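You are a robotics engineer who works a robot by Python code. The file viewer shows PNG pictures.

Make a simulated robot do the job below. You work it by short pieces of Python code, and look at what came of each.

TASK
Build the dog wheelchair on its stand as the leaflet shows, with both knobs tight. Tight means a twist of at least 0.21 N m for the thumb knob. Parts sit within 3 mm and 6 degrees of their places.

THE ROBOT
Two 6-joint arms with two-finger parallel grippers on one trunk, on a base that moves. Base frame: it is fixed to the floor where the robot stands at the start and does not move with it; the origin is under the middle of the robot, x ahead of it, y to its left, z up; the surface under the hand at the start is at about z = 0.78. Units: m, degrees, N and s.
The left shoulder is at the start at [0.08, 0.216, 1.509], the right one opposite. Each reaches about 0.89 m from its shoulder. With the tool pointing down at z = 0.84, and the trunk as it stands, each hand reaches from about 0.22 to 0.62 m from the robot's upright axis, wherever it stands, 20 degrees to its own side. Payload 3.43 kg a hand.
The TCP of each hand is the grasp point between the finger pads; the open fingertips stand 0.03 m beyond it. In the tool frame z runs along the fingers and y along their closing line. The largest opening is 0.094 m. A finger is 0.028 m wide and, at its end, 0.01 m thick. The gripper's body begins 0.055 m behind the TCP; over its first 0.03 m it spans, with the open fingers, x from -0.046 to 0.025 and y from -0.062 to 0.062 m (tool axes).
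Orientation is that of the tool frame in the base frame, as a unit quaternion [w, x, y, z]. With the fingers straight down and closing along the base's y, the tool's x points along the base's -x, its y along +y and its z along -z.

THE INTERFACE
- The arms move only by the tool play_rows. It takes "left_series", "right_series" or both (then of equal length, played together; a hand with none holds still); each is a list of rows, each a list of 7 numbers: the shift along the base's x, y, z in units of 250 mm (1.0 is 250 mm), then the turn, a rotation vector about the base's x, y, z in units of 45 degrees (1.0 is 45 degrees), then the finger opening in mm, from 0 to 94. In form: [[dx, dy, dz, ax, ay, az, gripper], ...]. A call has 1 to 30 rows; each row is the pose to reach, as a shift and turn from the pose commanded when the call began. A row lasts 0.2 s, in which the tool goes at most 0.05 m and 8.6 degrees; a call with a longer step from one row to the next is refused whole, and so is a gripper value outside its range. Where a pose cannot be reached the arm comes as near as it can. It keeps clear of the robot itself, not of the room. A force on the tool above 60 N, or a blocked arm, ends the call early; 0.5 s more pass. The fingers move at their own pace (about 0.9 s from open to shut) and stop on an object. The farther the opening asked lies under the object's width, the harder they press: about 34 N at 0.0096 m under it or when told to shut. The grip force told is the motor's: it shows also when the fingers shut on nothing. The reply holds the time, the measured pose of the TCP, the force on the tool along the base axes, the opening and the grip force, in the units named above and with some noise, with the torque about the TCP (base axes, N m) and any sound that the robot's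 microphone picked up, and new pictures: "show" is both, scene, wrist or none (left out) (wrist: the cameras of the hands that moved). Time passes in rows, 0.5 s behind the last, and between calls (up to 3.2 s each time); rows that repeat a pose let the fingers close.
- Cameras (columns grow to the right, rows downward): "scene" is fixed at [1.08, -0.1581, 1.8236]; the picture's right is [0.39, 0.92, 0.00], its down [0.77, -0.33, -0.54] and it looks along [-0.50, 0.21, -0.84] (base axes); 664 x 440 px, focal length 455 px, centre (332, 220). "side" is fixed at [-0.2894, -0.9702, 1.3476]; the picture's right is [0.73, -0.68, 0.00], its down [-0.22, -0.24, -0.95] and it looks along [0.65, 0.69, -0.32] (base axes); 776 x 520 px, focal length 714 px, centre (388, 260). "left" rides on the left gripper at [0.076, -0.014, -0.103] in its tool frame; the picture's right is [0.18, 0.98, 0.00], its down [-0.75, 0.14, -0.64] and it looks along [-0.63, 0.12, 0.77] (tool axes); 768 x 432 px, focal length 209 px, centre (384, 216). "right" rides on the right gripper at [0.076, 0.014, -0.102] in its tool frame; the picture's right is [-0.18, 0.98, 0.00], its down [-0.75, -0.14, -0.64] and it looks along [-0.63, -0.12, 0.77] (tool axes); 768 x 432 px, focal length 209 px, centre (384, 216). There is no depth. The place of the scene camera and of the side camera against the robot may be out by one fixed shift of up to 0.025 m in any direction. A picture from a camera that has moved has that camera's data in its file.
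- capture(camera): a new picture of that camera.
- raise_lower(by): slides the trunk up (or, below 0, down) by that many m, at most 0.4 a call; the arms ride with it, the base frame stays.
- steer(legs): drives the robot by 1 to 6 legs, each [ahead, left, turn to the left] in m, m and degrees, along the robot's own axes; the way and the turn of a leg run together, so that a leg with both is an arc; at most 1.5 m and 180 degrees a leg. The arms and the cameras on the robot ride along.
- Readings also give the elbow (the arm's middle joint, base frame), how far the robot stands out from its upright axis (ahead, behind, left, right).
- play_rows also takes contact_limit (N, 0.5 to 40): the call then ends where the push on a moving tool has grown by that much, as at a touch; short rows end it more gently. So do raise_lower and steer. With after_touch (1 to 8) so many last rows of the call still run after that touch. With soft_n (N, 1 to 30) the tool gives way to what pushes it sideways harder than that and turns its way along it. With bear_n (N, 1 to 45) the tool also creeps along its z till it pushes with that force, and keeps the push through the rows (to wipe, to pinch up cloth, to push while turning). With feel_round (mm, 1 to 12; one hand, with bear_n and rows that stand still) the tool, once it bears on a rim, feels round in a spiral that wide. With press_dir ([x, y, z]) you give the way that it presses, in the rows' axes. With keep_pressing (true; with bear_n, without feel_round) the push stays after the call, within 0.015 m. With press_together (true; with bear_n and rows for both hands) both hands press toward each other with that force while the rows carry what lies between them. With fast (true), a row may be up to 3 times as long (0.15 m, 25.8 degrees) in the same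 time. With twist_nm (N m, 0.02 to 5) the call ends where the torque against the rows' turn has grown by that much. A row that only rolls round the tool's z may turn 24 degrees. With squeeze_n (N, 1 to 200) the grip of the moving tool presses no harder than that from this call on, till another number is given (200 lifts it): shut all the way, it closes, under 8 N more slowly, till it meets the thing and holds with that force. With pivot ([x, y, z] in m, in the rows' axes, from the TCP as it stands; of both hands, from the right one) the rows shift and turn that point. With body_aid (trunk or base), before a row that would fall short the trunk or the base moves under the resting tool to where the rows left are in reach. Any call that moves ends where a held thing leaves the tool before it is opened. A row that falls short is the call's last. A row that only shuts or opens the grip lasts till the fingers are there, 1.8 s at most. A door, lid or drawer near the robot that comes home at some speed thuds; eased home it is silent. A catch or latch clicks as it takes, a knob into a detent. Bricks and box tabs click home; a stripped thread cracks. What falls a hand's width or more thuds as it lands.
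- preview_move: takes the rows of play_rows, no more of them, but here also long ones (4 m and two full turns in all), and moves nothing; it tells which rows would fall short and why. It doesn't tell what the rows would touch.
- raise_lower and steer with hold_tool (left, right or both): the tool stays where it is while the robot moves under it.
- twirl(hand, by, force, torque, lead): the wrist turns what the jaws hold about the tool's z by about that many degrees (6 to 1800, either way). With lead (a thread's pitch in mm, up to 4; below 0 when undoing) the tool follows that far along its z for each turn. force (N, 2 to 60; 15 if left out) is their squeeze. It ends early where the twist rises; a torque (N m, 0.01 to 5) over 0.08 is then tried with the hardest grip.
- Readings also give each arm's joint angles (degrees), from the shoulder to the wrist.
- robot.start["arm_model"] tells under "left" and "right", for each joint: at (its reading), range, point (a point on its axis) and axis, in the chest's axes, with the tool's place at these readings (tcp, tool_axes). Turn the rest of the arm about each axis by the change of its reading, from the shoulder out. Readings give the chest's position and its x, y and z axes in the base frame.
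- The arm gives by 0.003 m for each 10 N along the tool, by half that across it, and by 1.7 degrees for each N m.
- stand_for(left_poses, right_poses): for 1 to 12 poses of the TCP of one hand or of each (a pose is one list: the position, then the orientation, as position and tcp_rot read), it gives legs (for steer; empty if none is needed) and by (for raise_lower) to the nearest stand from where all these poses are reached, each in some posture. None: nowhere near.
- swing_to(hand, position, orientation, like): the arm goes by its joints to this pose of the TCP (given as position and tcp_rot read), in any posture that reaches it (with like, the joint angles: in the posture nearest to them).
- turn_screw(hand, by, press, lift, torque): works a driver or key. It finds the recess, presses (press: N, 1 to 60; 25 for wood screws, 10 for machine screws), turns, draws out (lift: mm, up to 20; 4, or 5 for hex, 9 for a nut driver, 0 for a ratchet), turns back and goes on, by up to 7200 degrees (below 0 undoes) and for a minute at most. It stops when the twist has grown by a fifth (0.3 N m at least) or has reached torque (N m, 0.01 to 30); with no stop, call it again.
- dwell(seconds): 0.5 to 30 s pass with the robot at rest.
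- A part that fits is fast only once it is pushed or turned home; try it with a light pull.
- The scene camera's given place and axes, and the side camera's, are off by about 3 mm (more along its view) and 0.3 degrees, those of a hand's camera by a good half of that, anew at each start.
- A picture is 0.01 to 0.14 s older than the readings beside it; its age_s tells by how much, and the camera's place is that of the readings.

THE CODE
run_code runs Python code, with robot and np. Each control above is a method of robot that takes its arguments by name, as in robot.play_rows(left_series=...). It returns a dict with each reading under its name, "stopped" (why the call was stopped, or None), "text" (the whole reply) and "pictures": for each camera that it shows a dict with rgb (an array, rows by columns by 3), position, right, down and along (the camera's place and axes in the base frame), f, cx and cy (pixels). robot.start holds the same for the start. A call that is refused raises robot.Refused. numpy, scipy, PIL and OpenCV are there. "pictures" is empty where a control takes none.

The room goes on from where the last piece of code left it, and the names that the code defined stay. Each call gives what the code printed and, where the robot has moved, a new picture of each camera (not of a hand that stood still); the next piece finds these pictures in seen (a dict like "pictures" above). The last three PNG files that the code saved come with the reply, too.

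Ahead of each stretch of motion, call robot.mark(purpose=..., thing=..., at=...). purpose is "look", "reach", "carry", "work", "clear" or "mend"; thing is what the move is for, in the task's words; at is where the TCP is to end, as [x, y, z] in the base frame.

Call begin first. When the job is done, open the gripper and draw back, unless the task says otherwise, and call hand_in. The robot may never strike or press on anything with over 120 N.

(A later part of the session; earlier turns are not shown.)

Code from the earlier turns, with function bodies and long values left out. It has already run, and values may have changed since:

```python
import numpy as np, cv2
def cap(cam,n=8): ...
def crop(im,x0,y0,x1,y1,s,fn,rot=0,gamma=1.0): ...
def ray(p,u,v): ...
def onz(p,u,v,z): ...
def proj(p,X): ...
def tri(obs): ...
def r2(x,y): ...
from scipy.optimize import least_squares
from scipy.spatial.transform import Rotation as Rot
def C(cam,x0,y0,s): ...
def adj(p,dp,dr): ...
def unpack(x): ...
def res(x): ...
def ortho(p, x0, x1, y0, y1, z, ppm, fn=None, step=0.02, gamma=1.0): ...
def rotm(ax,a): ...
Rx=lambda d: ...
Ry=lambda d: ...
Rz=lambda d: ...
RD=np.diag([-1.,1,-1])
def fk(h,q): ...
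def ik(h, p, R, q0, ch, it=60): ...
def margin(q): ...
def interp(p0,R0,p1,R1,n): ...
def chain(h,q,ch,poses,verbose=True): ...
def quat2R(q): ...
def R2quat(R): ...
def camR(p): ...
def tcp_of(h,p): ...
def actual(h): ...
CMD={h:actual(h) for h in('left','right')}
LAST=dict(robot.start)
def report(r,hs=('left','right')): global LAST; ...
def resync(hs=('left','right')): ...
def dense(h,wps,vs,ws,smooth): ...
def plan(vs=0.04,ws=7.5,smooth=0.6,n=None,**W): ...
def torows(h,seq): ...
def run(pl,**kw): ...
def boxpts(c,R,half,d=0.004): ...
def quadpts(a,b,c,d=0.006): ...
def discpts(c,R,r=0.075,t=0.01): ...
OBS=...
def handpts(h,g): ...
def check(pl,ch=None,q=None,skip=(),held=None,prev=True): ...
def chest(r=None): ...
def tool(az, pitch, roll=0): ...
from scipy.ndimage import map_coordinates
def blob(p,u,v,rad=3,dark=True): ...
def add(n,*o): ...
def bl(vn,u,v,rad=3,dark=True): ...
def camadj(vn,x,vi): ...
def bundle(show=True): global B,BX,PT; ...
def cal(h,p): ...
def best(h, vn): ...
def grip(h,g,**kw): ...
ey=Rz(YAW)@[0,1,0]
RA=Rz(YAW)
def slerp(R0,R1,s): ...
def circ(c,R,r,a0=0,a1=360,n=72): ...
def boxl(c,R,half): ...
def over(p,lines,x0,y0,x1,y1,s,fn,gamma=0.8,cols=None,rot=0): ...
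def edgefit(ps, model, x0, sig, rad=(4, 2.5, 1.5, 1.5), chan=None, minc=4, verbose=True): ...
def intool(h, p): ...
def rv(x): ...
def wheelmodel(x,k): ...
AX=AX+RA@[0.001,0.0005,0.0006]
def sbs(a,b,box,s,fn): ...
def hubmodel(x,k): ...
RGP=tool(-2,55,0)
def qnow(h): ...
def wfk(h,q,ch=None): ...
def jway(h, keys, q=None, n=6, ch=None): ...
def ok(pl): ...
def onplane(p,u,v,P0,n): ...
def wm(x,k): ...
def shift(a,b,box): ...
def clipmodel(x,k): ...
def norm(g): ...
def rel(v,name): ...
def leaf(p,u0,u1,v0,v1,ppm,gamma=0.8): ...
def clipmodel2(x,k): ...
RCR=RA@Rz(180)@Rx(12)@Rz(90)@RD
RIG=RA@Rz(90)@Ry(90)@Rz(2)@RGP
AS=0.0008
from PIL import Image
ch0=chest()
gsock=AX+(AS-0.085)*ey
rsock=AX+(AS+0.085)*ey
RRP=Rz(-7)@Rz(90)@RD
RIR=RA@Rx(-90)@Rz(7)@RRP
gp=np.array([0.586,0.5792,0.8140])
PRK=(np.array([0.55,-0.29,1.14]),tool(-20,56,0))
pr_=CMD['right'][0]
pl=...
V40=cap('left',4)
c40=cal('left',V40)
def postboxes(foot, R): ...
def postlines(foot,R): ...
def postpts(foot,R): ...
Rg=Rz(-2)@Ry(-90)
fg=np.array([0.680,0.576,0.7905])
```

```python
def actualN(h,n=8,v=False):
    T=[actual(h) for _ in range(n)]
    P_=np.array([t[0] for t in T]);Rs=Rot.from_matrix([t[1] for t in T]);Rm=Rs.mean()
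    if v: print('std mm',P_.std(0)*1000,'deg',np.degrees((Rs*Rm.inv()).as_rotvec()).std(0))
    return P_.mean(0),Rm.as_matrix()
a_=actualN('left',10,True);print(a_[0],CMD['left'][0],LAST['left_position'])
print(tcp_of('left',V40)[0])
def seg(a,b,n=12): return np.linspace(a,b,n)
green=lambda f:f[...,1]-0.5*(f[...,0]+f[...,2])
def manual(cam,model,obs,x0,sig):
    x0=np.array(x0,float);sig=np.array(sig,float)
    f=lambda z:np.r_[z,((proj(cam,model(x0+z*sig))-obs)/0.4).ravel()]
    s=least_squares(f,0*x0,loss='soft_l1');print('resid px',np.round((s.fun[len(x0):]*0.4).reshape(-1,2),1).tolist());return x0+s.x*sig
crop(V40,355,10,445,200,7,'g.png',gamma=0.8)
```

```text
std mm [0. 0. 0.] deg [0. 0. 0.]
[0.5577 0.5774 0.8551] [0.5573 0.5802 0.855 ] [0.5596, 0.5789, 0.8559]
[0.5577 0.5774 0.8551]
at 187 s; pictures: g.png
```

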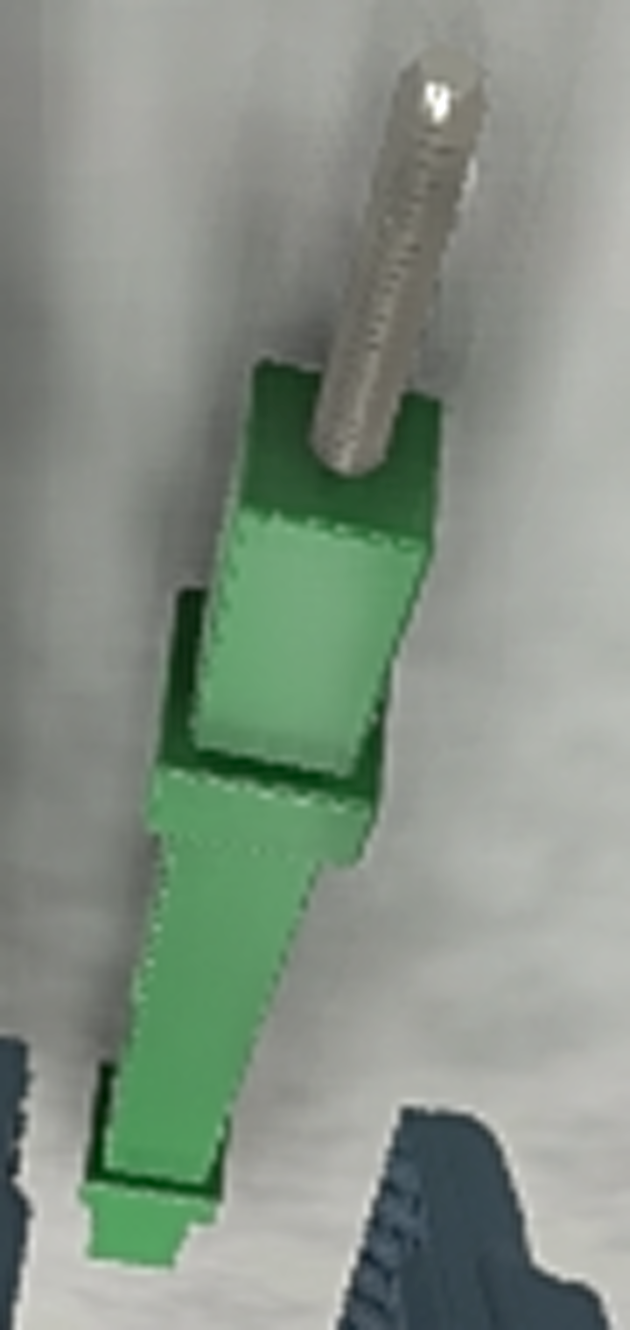

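```python
# post frame Rg: z along the post towards the stud (-x), x = up, y = +y
print(Rg)
o=np.array([(255,360),(442,402),(435,545),(238,510),(178,590),(155,765),(382,800),(148,828),(360,866),(100,1065),(82,1187),(222,1200),(88,1258),(175,1268),(195,745),(355,778)])/7+[355,10]
def pmodel(x):
    R=Rz(x[3])@Ry(-90+x[4]);w,c=x[5],x[6];L,a1,a2,a3=x[7],x[8],x[9],x[10]
    P_=np.array([(-w,-w,L),(-w,w,L),(w,w,L),(w,-w,L),(-c,-c,a3),(c,-c,a3),(c,c,a3),(c,-c,a2),(c,c,a2),(-c,-c,a1),(c,-c,a1),(c,c,a1),(w,-w,0),(w,w,0),(w,-w,a3),(w,w,a3)])
    return P_@R.T+x[:3]
xp=manual(c40,pmodel,o,[0.680,0.574,0.7905,-2,0,0.008,0.011,0.155,0.037,0.120,0.129],[0.005,0.005,0.001,3,0.1,0.0005,0.001,0.002,0.002,0.002,0.002]);print(xp)
```

```text
[[ 0.      0.0349 -0.9994]
 [-0.      0.9994  0.0349]
 [ 1.      0.      0.    ]]
resid px [[0.3, -0.2], [0.2, -0.2], [-0.4, 1.0], [0.2, 0.1], [0.4, -1.2], [0.3, 0.1], [-0.2, 1.2], [-0.2, -0.2], [-0.4, 0.0], [0.2, -0.3], [0.4, -0.1], [-0.1, 1.1], [0.2, -0.1], [-0.1, 0.3], [-0.4, 0.0], [-0.4, -0.3]]
[ 0.6792  0.5733  0.7901 -1.9968 -0.0257  0.0077  0.0107  0.1546  0.0357  0.1203  0.129 ]
at 187 s; pictures: none, as the robot has not moved
```

```python
resync()
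gp=np.array([0.586,0.5766,0.8140])
robot.mark(purpose='reach',thing='green post',at=[float(v) for v in gp])
pl=plan(left=[(gp,RGP,36)],vs=0.015,smooth=0.4)
r=run(pl,contact_limit=6)
if not r['stopped']:
    r=grip('left',0)
V41=cap('left',4)
crop(V41,300,0,480,260,5,'g.png',gamma=0.8)
```

```text
stopped: None | t 189.0 | base [0.1474, 0.1821, 0.1] chest z 1.4937
 left: at [0.5845 0.5781 0.8143] cmd-act mm [ 1.5 -1.5 -0.3] deg [0.5 0.1 0.1] F [-0.3, -0.2, 0.9] T [-0.01, -0.01, 0.0] w 0.0362 gf 0.1 q [ 38  -3   0  72  32 -46 -58]
  > left joints allow a turn about the tool's z of: [110.0, -230.0]
stopped: None | t 189.8 | base [0.1474, 0.1821, 0.1] chest z 1.4937
 left: at [0.5846 0.5781 0.814 ] cmd-act mm [ 1.4 -1.5  0. ] deg [0.5 0.1 0.1] F [-0.2, -0.6, 0.3] T [0.0, 0.03, 0.01] w 0.0152 gf 33.9 q [ 38  -3   0  72  32 -46 -58]
  > left joints allow a turn about the tool's z of: [110.0, -230.0]
at 190 s; pictures: scene, left, side, g.png
```

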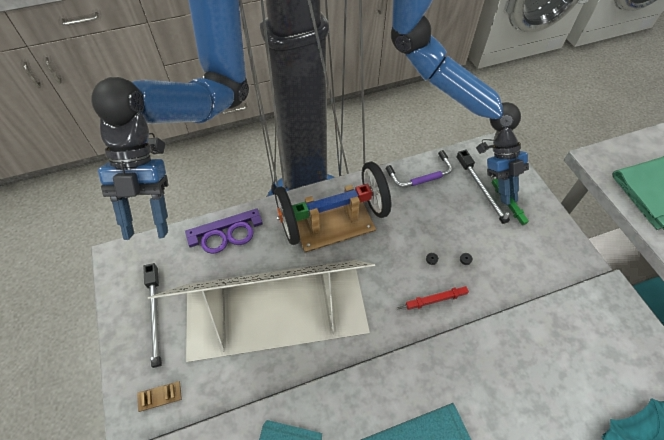

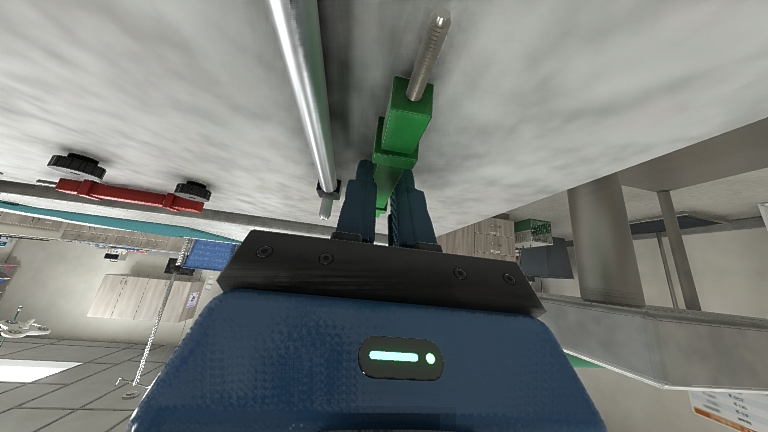

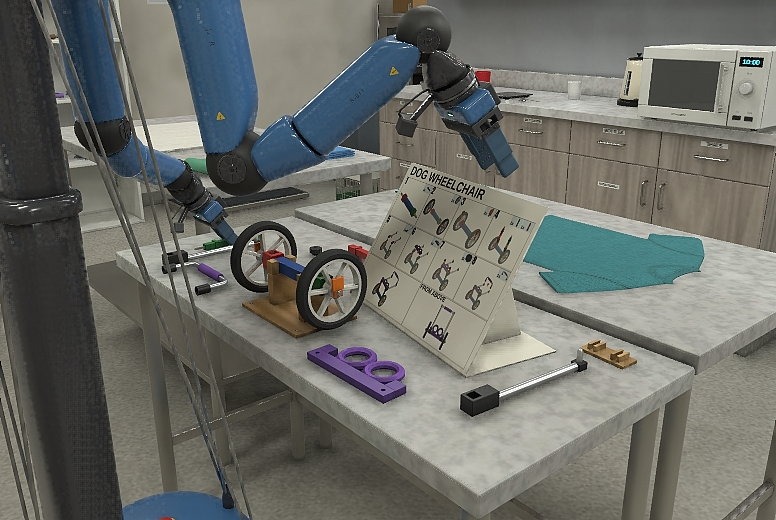

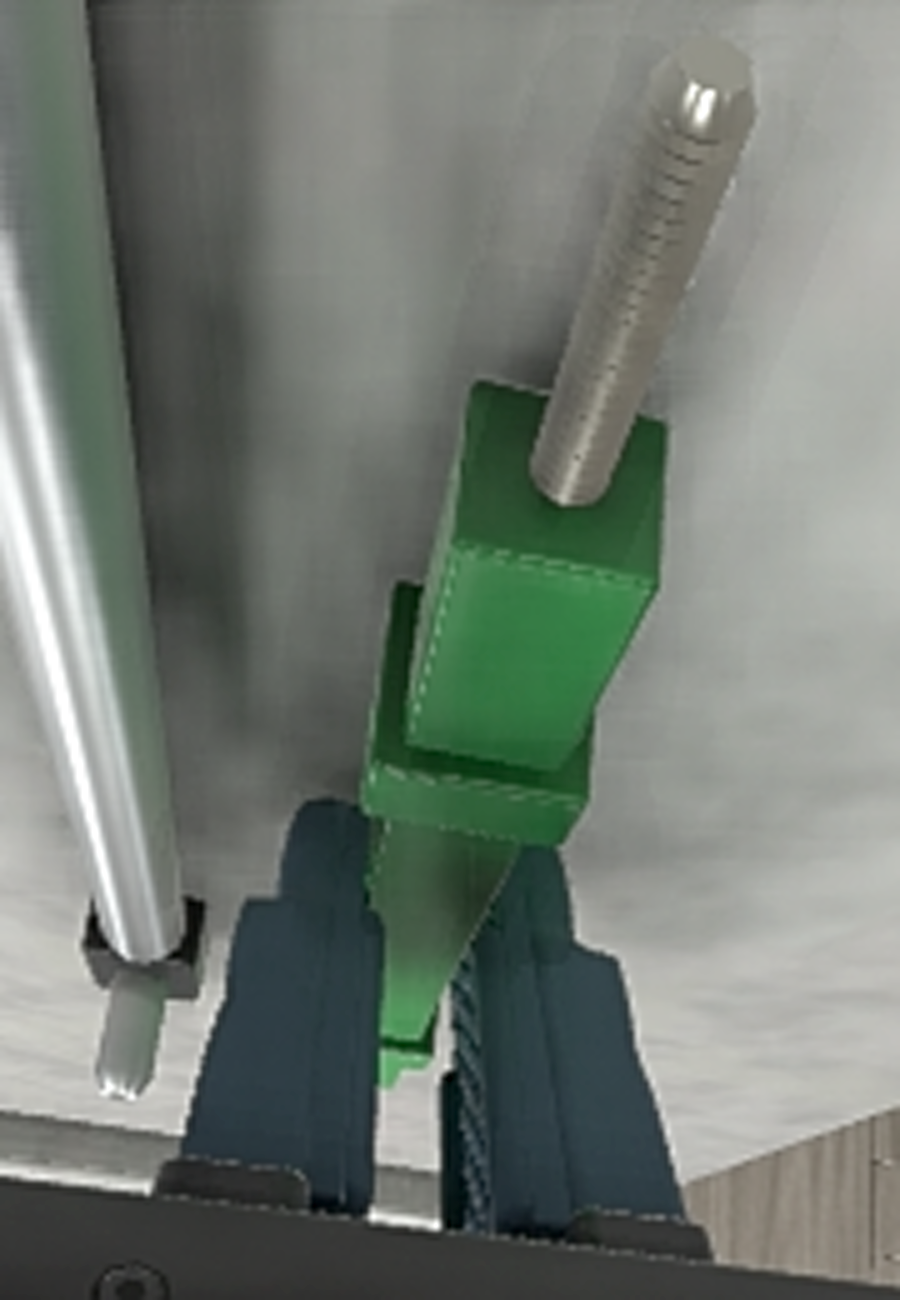

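```python
c41=cal('left',V41);t41,R41=tcp_of('left',V41)
o=np.array([(472,378),(668,422),(660,590),(452,543),(394,580),(372,760),(590,797),(360,812),(567,845),(410,745),(558,772),(432,1055)])/5+[300,0]
def pmodel2(x):
    R=Rz(x[3])@Ry(-90+x[4])@Rz(x[5]);w,c=0.0078,0.0108;L,a1,a2,a3=0.155,0.036,0.120,0.129
    P_=np.array([(-w,-w,L),(-w,w,L),(w,w,L),(w,-w,L),(-c,-c,a3),(c,-c,a3),(c,c,a3),(c,-c,a2),(c,c,a2),(w,-w,a3),(w,w,a3),(c,c,a1)])
    return P_@R.T+x[:3]
xq=manual(c41,pmodel2,o,[0.6795,0.5745,0.7903,-2,0,0],[0.002,0.003,0.001,1,0.5,1]);print(xq)
Rp=Rz(xq[3])@Ry(-90+xq[4])@Rz(xq[5])
FT=R41.T@(xq[:3]-t41);RPT=R41.T@Rp
print('foot in tool',FT,'\n',RPT, 'top in tool',FT+0.155*RPT[:,2])
print(RIG@RPT)
over(c41,postlines(xq[:3],Rp),300,0,480,260,5,'g.png')
```

```text
resid px [[0.2, 0.0], [-0.2, -0.2], [-0.2, -0.6], [0.6, 0.6], [0.2, -0.6], [-0.2, 1.1], [-0.3, 1.3], [0.3, -0.1], [-0.9, 0.1], [-1.0, -0.3], [0.6, -0.2], [0.2, 0.3]]
[ 0.6801  0.574   0.7896 -2.2608  0.0606  0.715 ]
foot in tool [-0.0642 -0.0004  0.0749] 
 [[-0.576   0.0003  0.8175]
 [ 0.0044  1.      0.0027]
 [-0.8175  0.0052 -0.576 ]] top in tool [ 0.0625 -0.     -0.0143]
[[ 0.0532 -0.9986 -0.0026]
 [ 0.9986  0.0532  0.0031]
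 [-0.0029 -0.0027  1.    ]]
at 190 s; pictures: g.png
```

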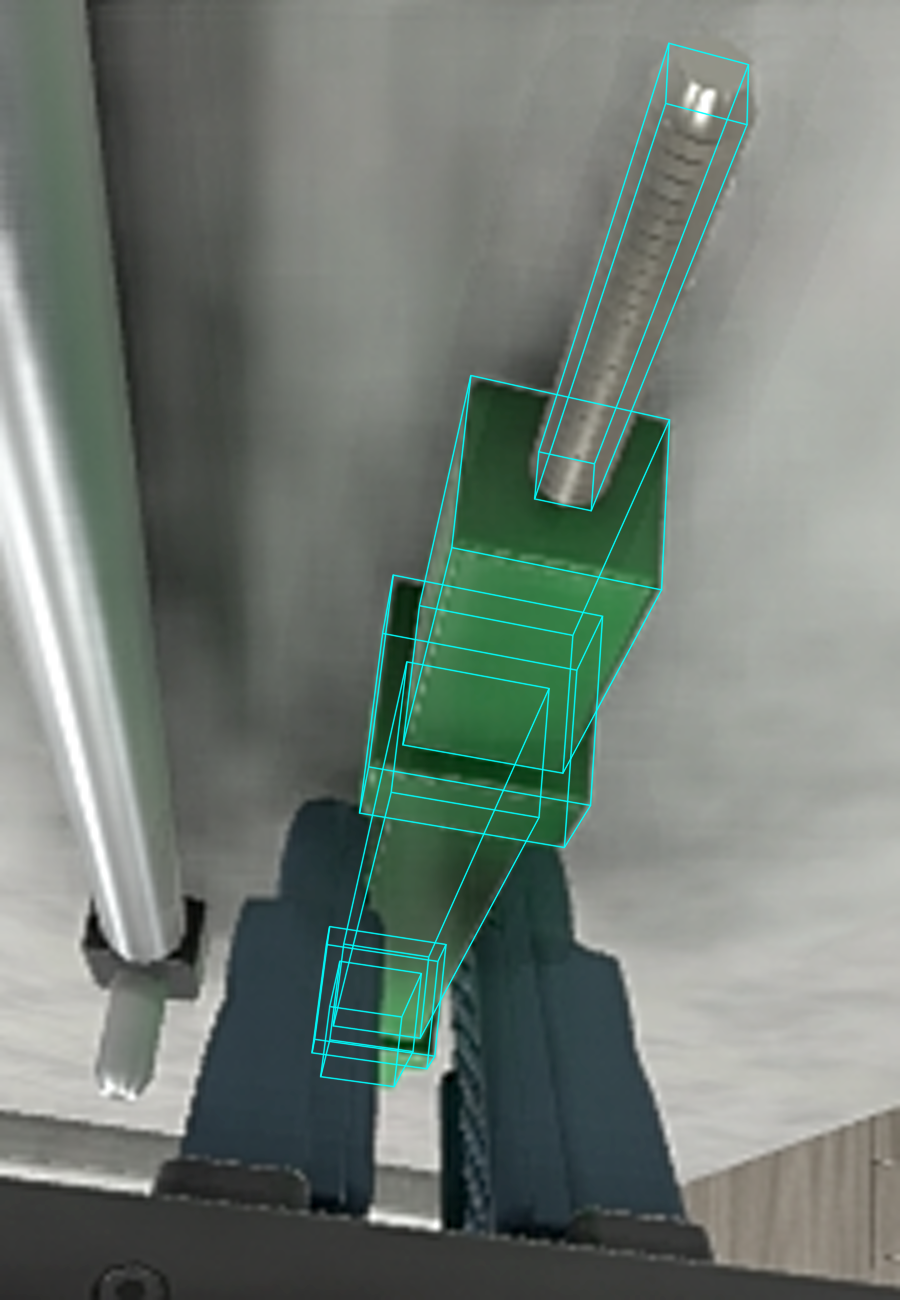

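```python
FT[1]=0
OBS.pop('green',None)
heldG=postpts(FT,RPT)
def foot_at(P_,R): return np.array(P_)-R@FT
resync(('left',))
p0=CMD['left'][0]
pov=foot_at(gsock+[0,0,0.012],RIG);print(pov)
pl=plan(left=[(p0+[0,0,0.05],RGP,0,0.6),((0.56,0.45,0.98),slerp(RGP,RIG,0.3),0),((0.51,0.24,1.06),slerp(RGP,RIG,0.8),0),(pov+[0.005,0.04,0.05],RIG,0),(pov,RIG,0,0.5)])
check(pl,held={'left':heldG})
```

```text
[0.4605 0.0468 0.9896]
left 24 rows; margin 5 (row 13, joint 4) err 0.0000 end q [-37  -9 101  49 -64 113] near(mm,row): {('hand', 'railL'): (20, 0), ('hand', 'table'): (13, 0), ('held', 'railL'): (21, 1), ('held', 'table'): (8, 0), ('held', 'wheelL'): (29, 15), ('held', 'axle'): (13, 23), ('held', 'wheelR'): (11, 23)}
every row is in reach
at 190 s; pictures: scene, side
```

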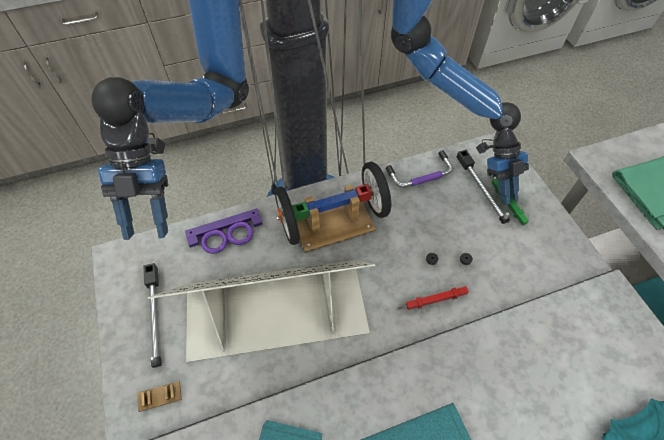

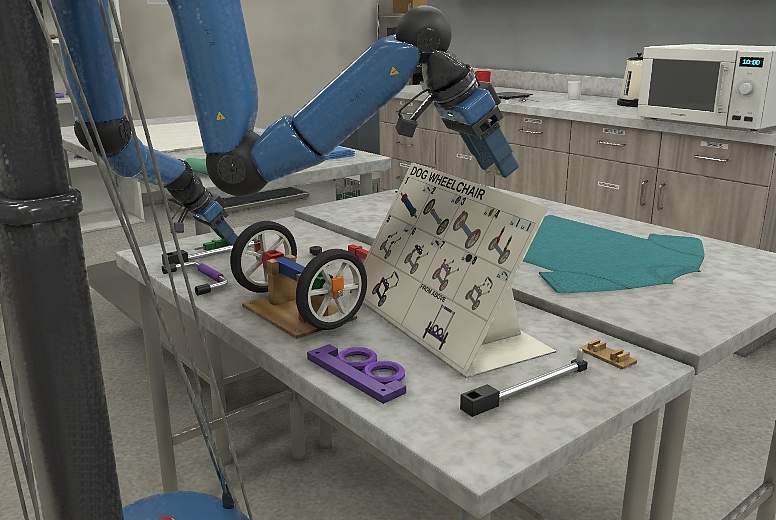

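```python
S41=cap('side',8);C41=cap('scene',8)
robot.mark(purpose='carry',thing='green post',at=[float(v) for v in foot_at(gsock-[0,0,0.028],RIG)])
r=run(pl)
V42=cap('left',6);S42=cap('side',8);C42=cap('scene',8)
t42,R42=tcp_of('left',V42);c42=cal('left',V42)
def socklines(s,R=RA,hole=0.0088):
    sq=lambda a,b,z:np.array([(-a,-b,z),(a,-b,z),(a,b,z),(-a,b,z),(-a,-b,z)])@R.T+s
    return [sq(hole,hole,0),sq(0.014,0.018,0)]
Lp=postlines(t42+R42@FT,R42@RPT);Ls=socklines(gsock)
cols=[(0,255,255)]*len(Lp)+[(255,255,0)]*2
over(c42,Lp+Ls,330,130,450,250,9,'g.png',cols=cols)
over(cal('side',S42),Lp+Ls,280,170,380,300,8,'s.png',cols=cols)
over(cal('scene',C42),Lp+Ls,265,160,345,240,12,'c.png',cols=cols)
```

```text
stopped: None | t 195.0 | base [0.1474, 0.1821, 0.1] chest z 1.4937
 left: at [0.4603 0.0477 0.9907] cmd-act mm [ 0.2 -0.9 -1.2] deg [ 0.  -0.5  0.2] F [0.0, 0.9, -0.7] T [0.02, 0.04, 0.03] w 0.0152 gf 34.4 q [-37  -8   0 101  49 -65 113]
  > left joints allow a turn about the tool's z of: [280.0, -60.0]
at 195 s; pictures: scene, left, side, g.png, s.png, c.png
```

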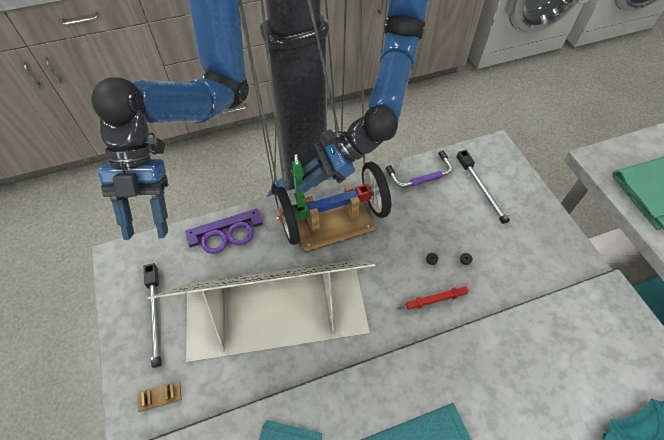

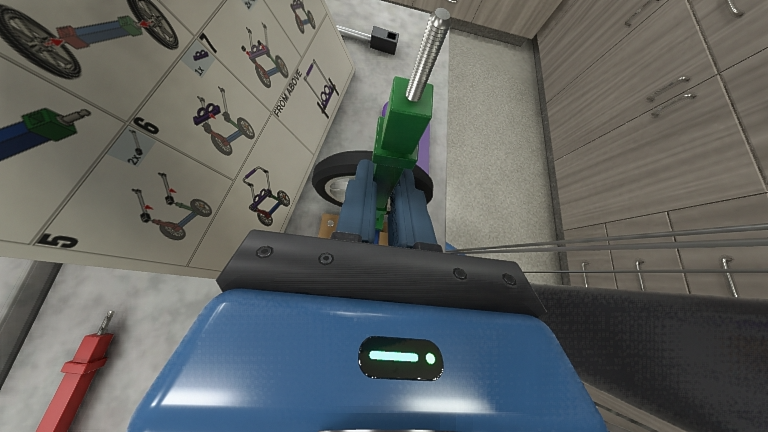

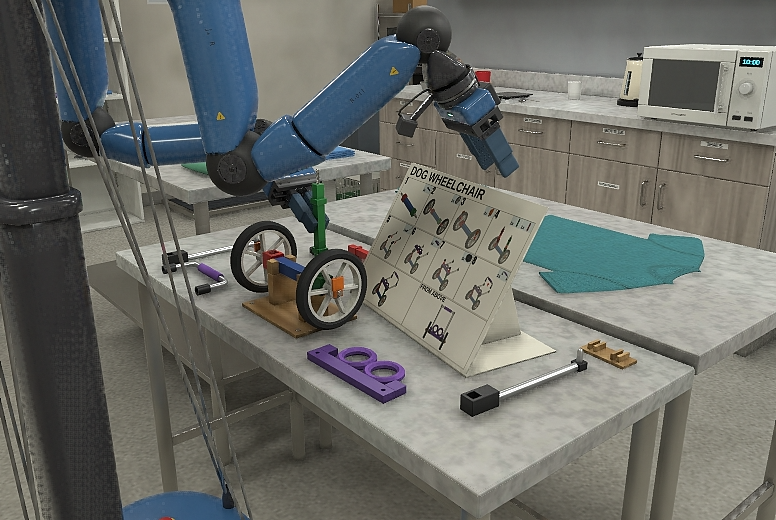

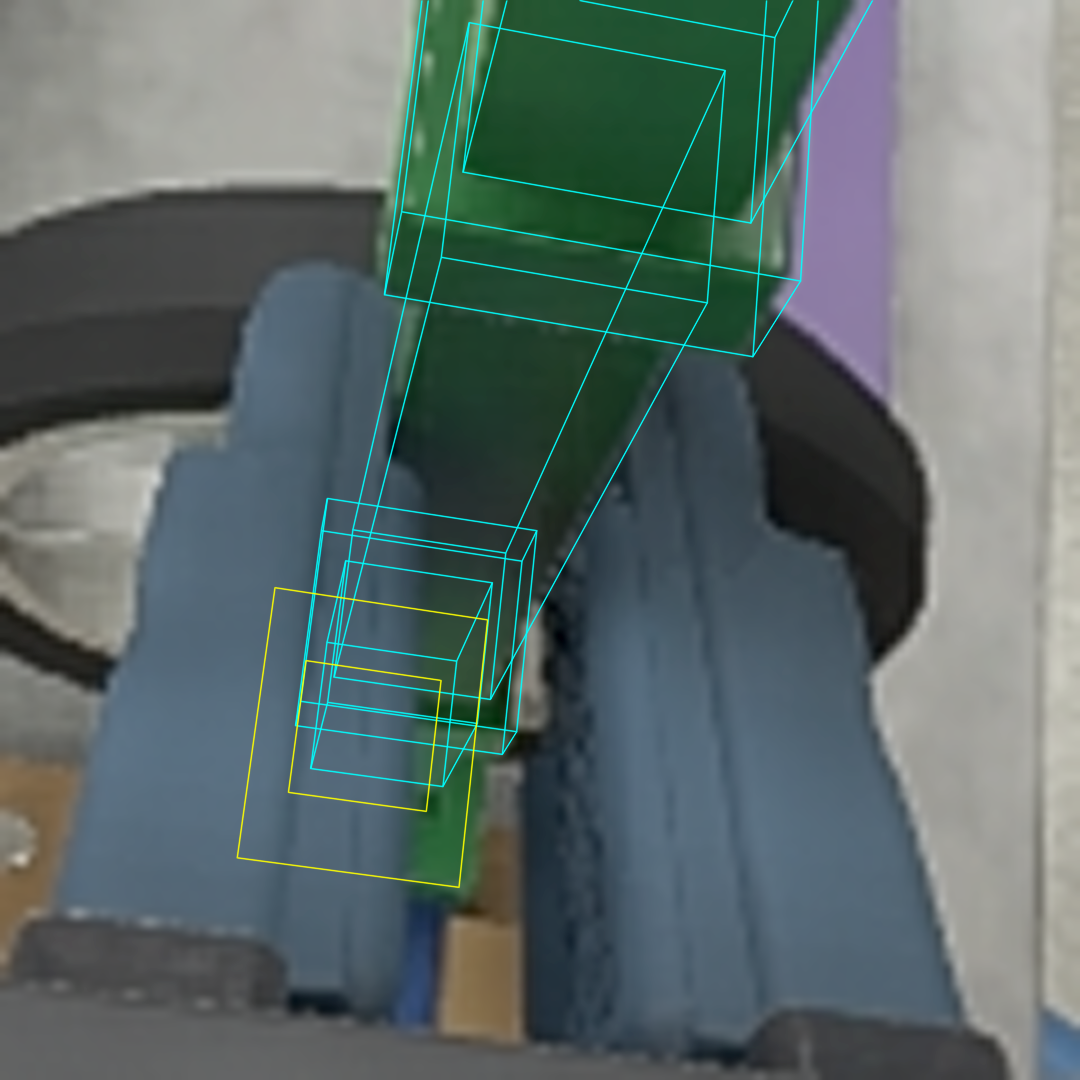

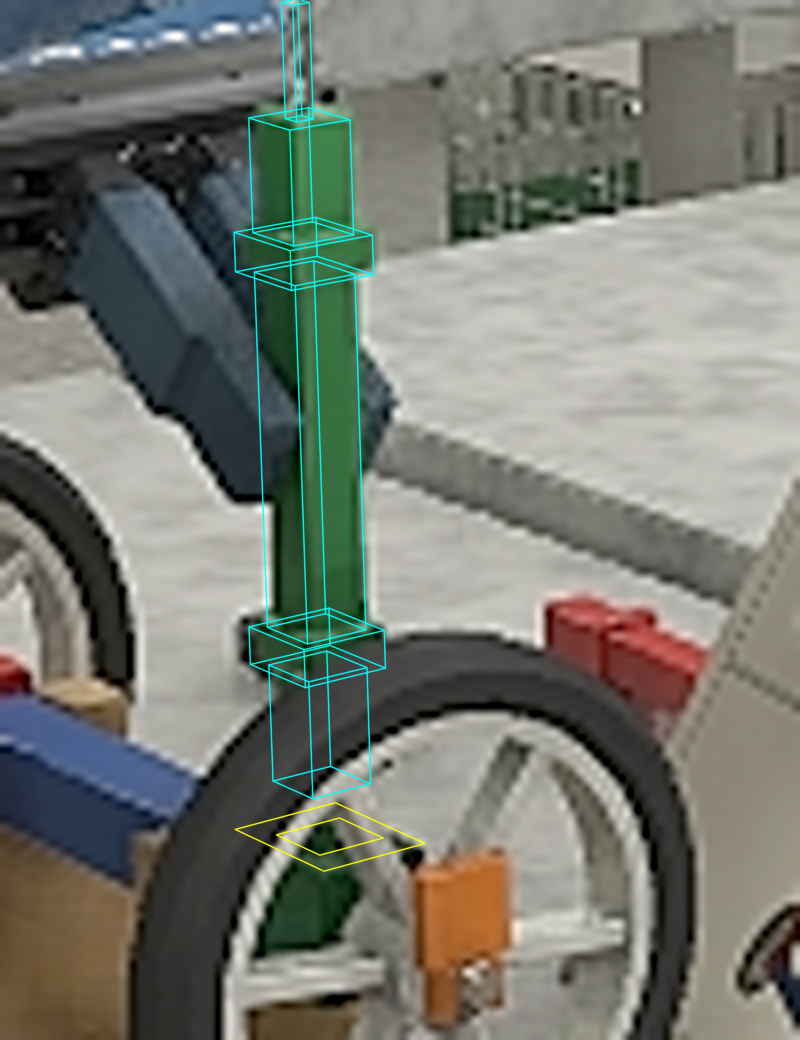

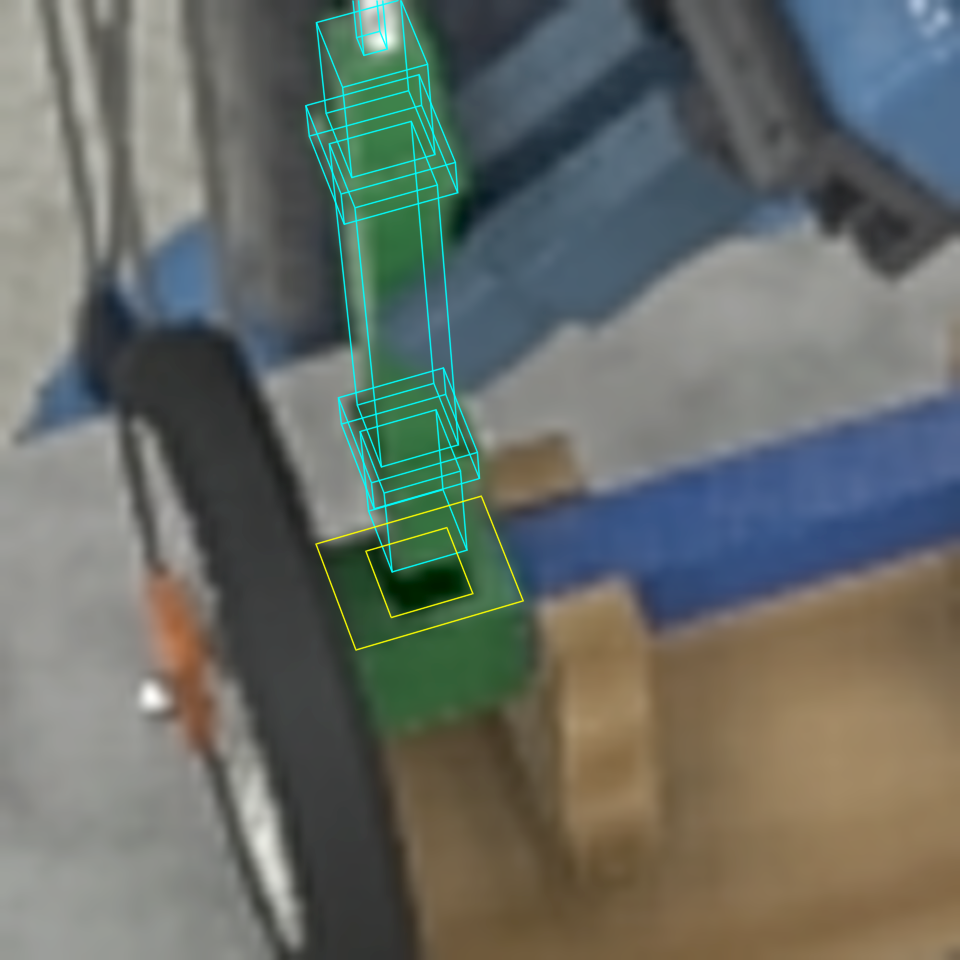

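```python
cs=cal('scene',C42);ss=cal('side',S42)
Rw=R42@RPT;Fw=t42+R42@FT
print('foot',Fw,'sock',gsock,'axis',Rw[:,2])
def silh(cam,F,R,a,b,w):
    # left and right silhouette edges of a square shaft
    E=[seg(F+R@[s*w,t*w,a],F+R@[s*w,t*w,b],16) for s in(-1,1) for t in(-1,1)]
    u=[proj(cam,e)[:,0].mean() for e in E];return [E[int(np.argmin(u))],E[int(np.argmax(u))]]
def prof(cam,L,chan,rad=3):
    uv=proj(cam,L);t=uv[-1]-uv[0];t/=np.linalg.norm(t);n=np.array([-t[1],t[0]]);n*=np.sign(n[0]) if abs(n[0])>abs(n[1]) else np.sign(n[1])
    s=np.arange(-rad,rad+.01,0.1);Q=uv[:,None]+s[None,:,None]*n
    g=chan(cam['f32']);pr=map_coordinates(g,[Q[...,1]-.5,Q[...,0]-.5],order=3).mean(0);d=np.abs(np.gradient(pr));i=d.argmax();w=slice(max(0,i-8),i+9)
    return round(float((s[w]*d[w]**2).sum()/(d[w]**2).sum()),2),round(float(d[i]*10))
lum=lambda f:f.mean(2)
red=lambda f:f[...,0]
for nm,cam in(('scene',cs),('side',ss)):
    for a,b,w in[(0.002,0.026,0.0079),(0.04,0.065,0.0079),(0.095,0.118,0.0079),(0.131,0.153,0.0079)]:
        print(nm,a,b,[(prof(cam,e,green),prof(cam,e,red)) for e in silh(cam,Fw,Rw,a,b,w)])
c41s=cal('scene',C41)
for nm,s_ in(('g',gsock),('r',rsock)):
    sq=socklines(s_)[0]
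    print(nm,[prof(c41s,seg(sq[i]*0.8+sq[i+1]*0.2,sq[i]*0.2+sq[i+1]*0.8),lambda f:f.max(2),2) for i in range(4)])
sbs(C41,C42,(280,190,325,230),16,'c.png')
over(c41s,socklines(gsock)+socklines(rsock),285,178,380,228,14,'s.png')
crop(V42,360,190,410,250,16,'g.png',gamma=0.7)
```

```text
foot [0.458  0.0232 0.8952] sock [0.4591 0.0223 0.882 ] axis [0.0061 0.0035 1.    ]
scene 0.002 0.026 [((0.8, 14), (0.38, 63)), ((1.3, 13), (0.56, 12))]
scene 0.04 0.065 [((0.38, 13), (1.79, 26)), ((0.3, 12), (1.0, 27))]
scene 0.095 0.118 [((0.4, 17), (2.32, 21)), ((0.71, 14), (0.76, 14))]
scene 0.131 0.153 [((0.59, 14), (0.6, 25)), ((1.0, 18), (1.06, 19))]
side 0.002 0.026 [((0.42, 2), (-1.66, 20)), ((-1.03, 0), (2.62, 11))]
side 0.04 0.065 [((0.9, 8), (0.79, 213)), ((0.1, 14), (0.32, 134))]
side 0.095 0.118 [((0.88, 8), (-0.46, 10)), ((0.21, 17), (0.47, 82))]
side 0.131 0.153 [((0.7, 14), (0.6, 26)), ((0.22, 20), (0.12, 65))]
g [(0.27, 36), (0.12, 54), (0.16, 58), (0.2, 36)]
r [(0.35, 62), (0.24, 71), (-0.05, 39), (0.35, 55)]
at 195 s; pictures: c.png, s.png, g.png
```

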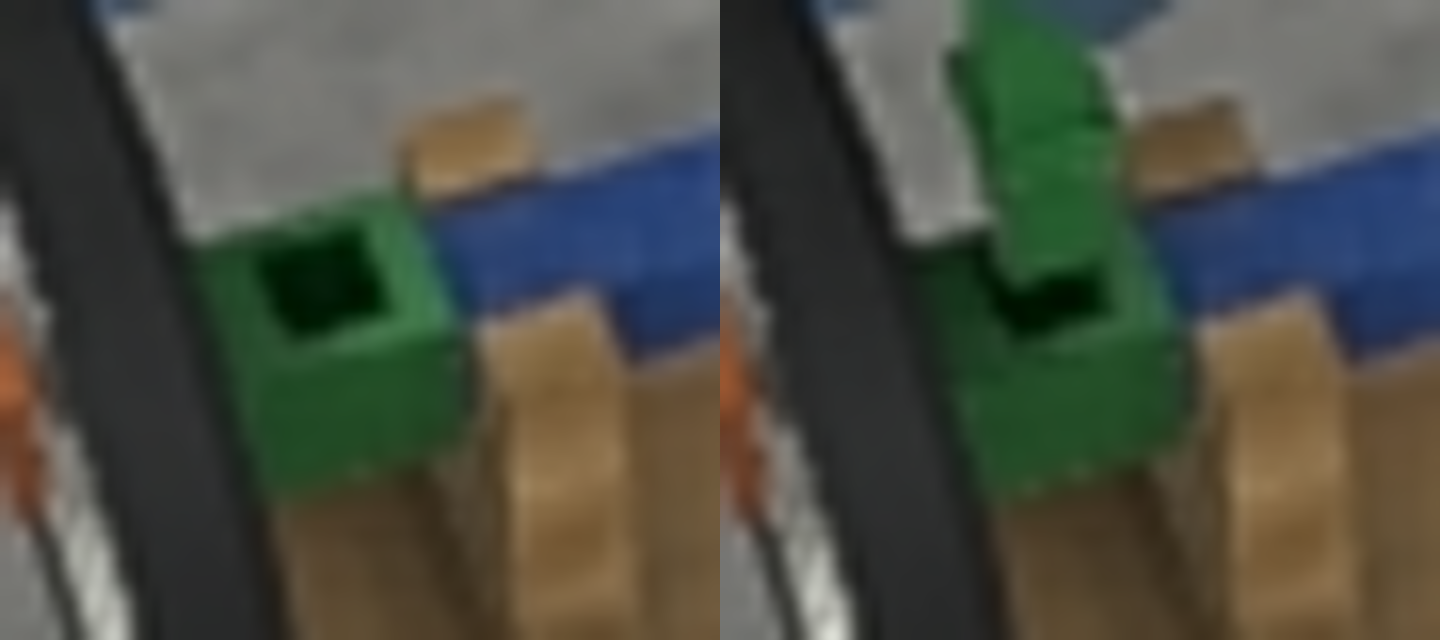

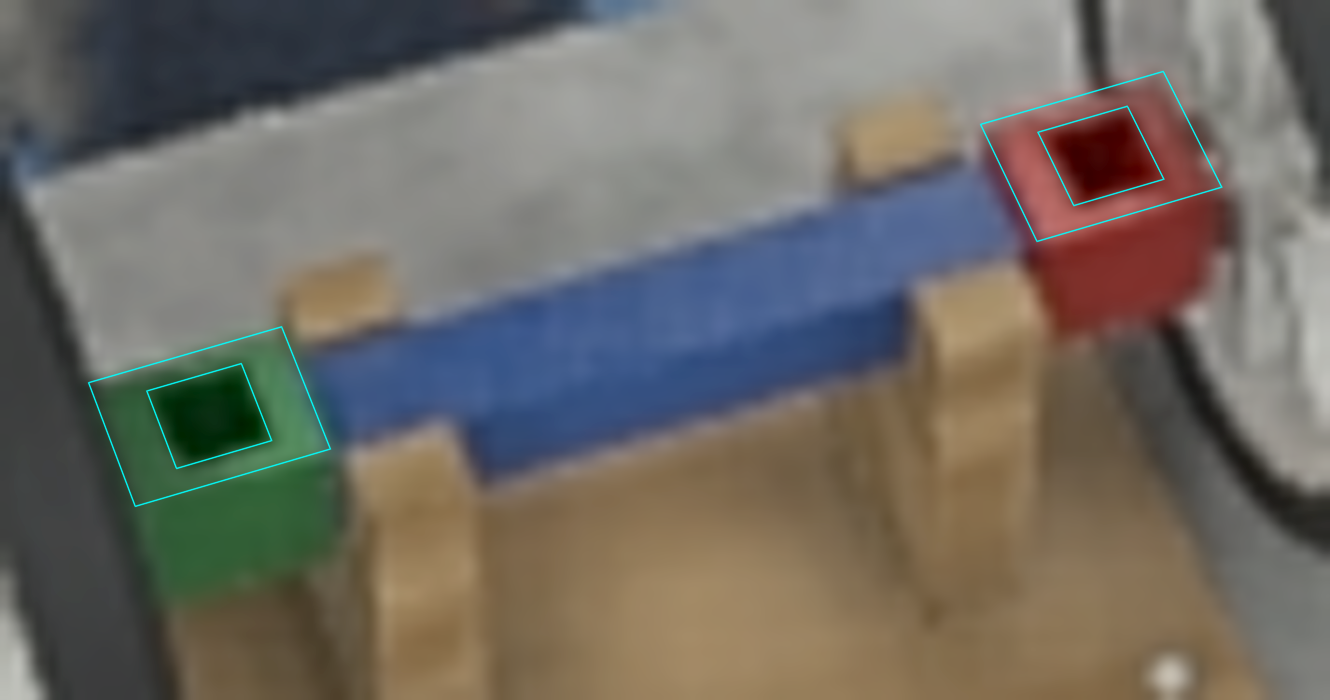

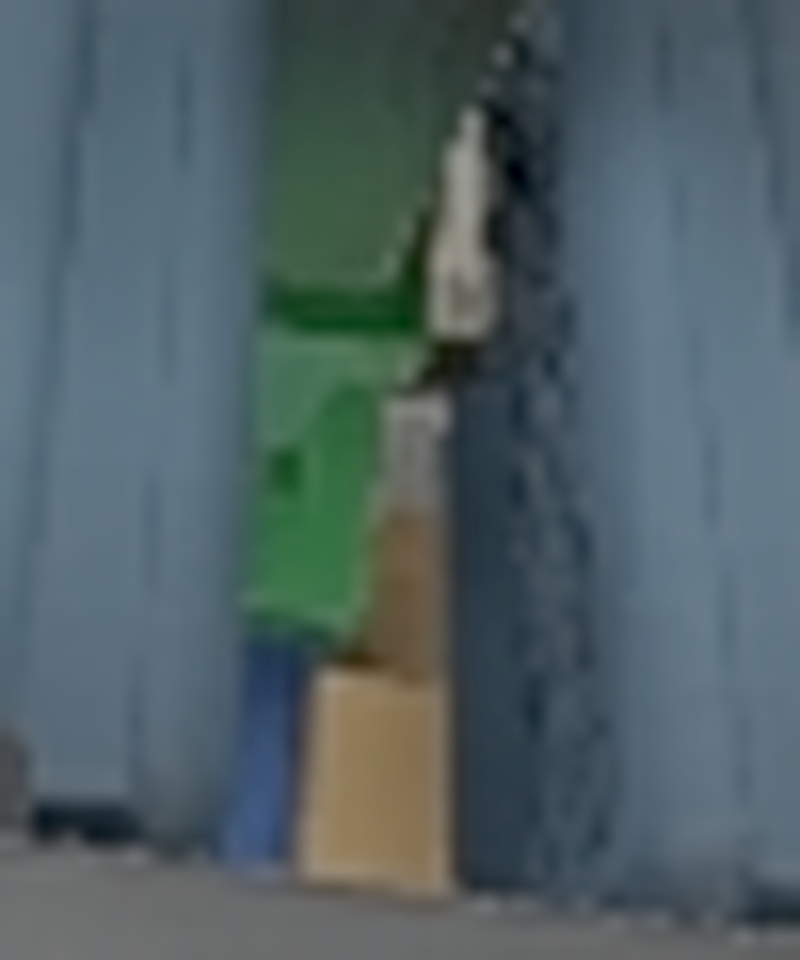

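```python
p0,R0=CMD['left']
robot.mark(purpose='carry',thing='green post',at=[float(v) for v in p0+[0,-0.0009,-0.043]])
pl=plan(left=[(p0+[0,-0.0009,-0.008],R0,0),(p0+[0,-0.0009,-0.043],R0,0)],vs=0.004,smooth=0.3)
r=run(pl,contact_limit=8)
t,R=actual('left');print('foot',t+R@FT)
V43=cap('left',4);S43=cap('side',6);C43=cap('scene',6)
sbs(C42,C43,(265,160,345,240),9,'c.png');sbs(V42,V43,(330,0,470,250),5,'g.png')
```

```text
stopped: None | t 197.7 | base [0.1473, 0.1822, 0.1] chest z 1.4941
 left: at [0.461  0.0458 0.9475] cmd-act mm [-0.5  0.2 -1. ] deg [-0.1 -0.7  0.2] F [-2.8, 1.8, 3.3] T [0.11, 0.14, -0.06] w 0.0152 gf 34.1 q [-37  -7   0  92  52 -61 107]
  > left joints allow a turn about the tool's z of: [280.0, -60.0]
  > heard: snap
foot [0.4584 0.0214 0.852 ]
at 198 s; pictures: scene, left, side, c.png, g.png
```

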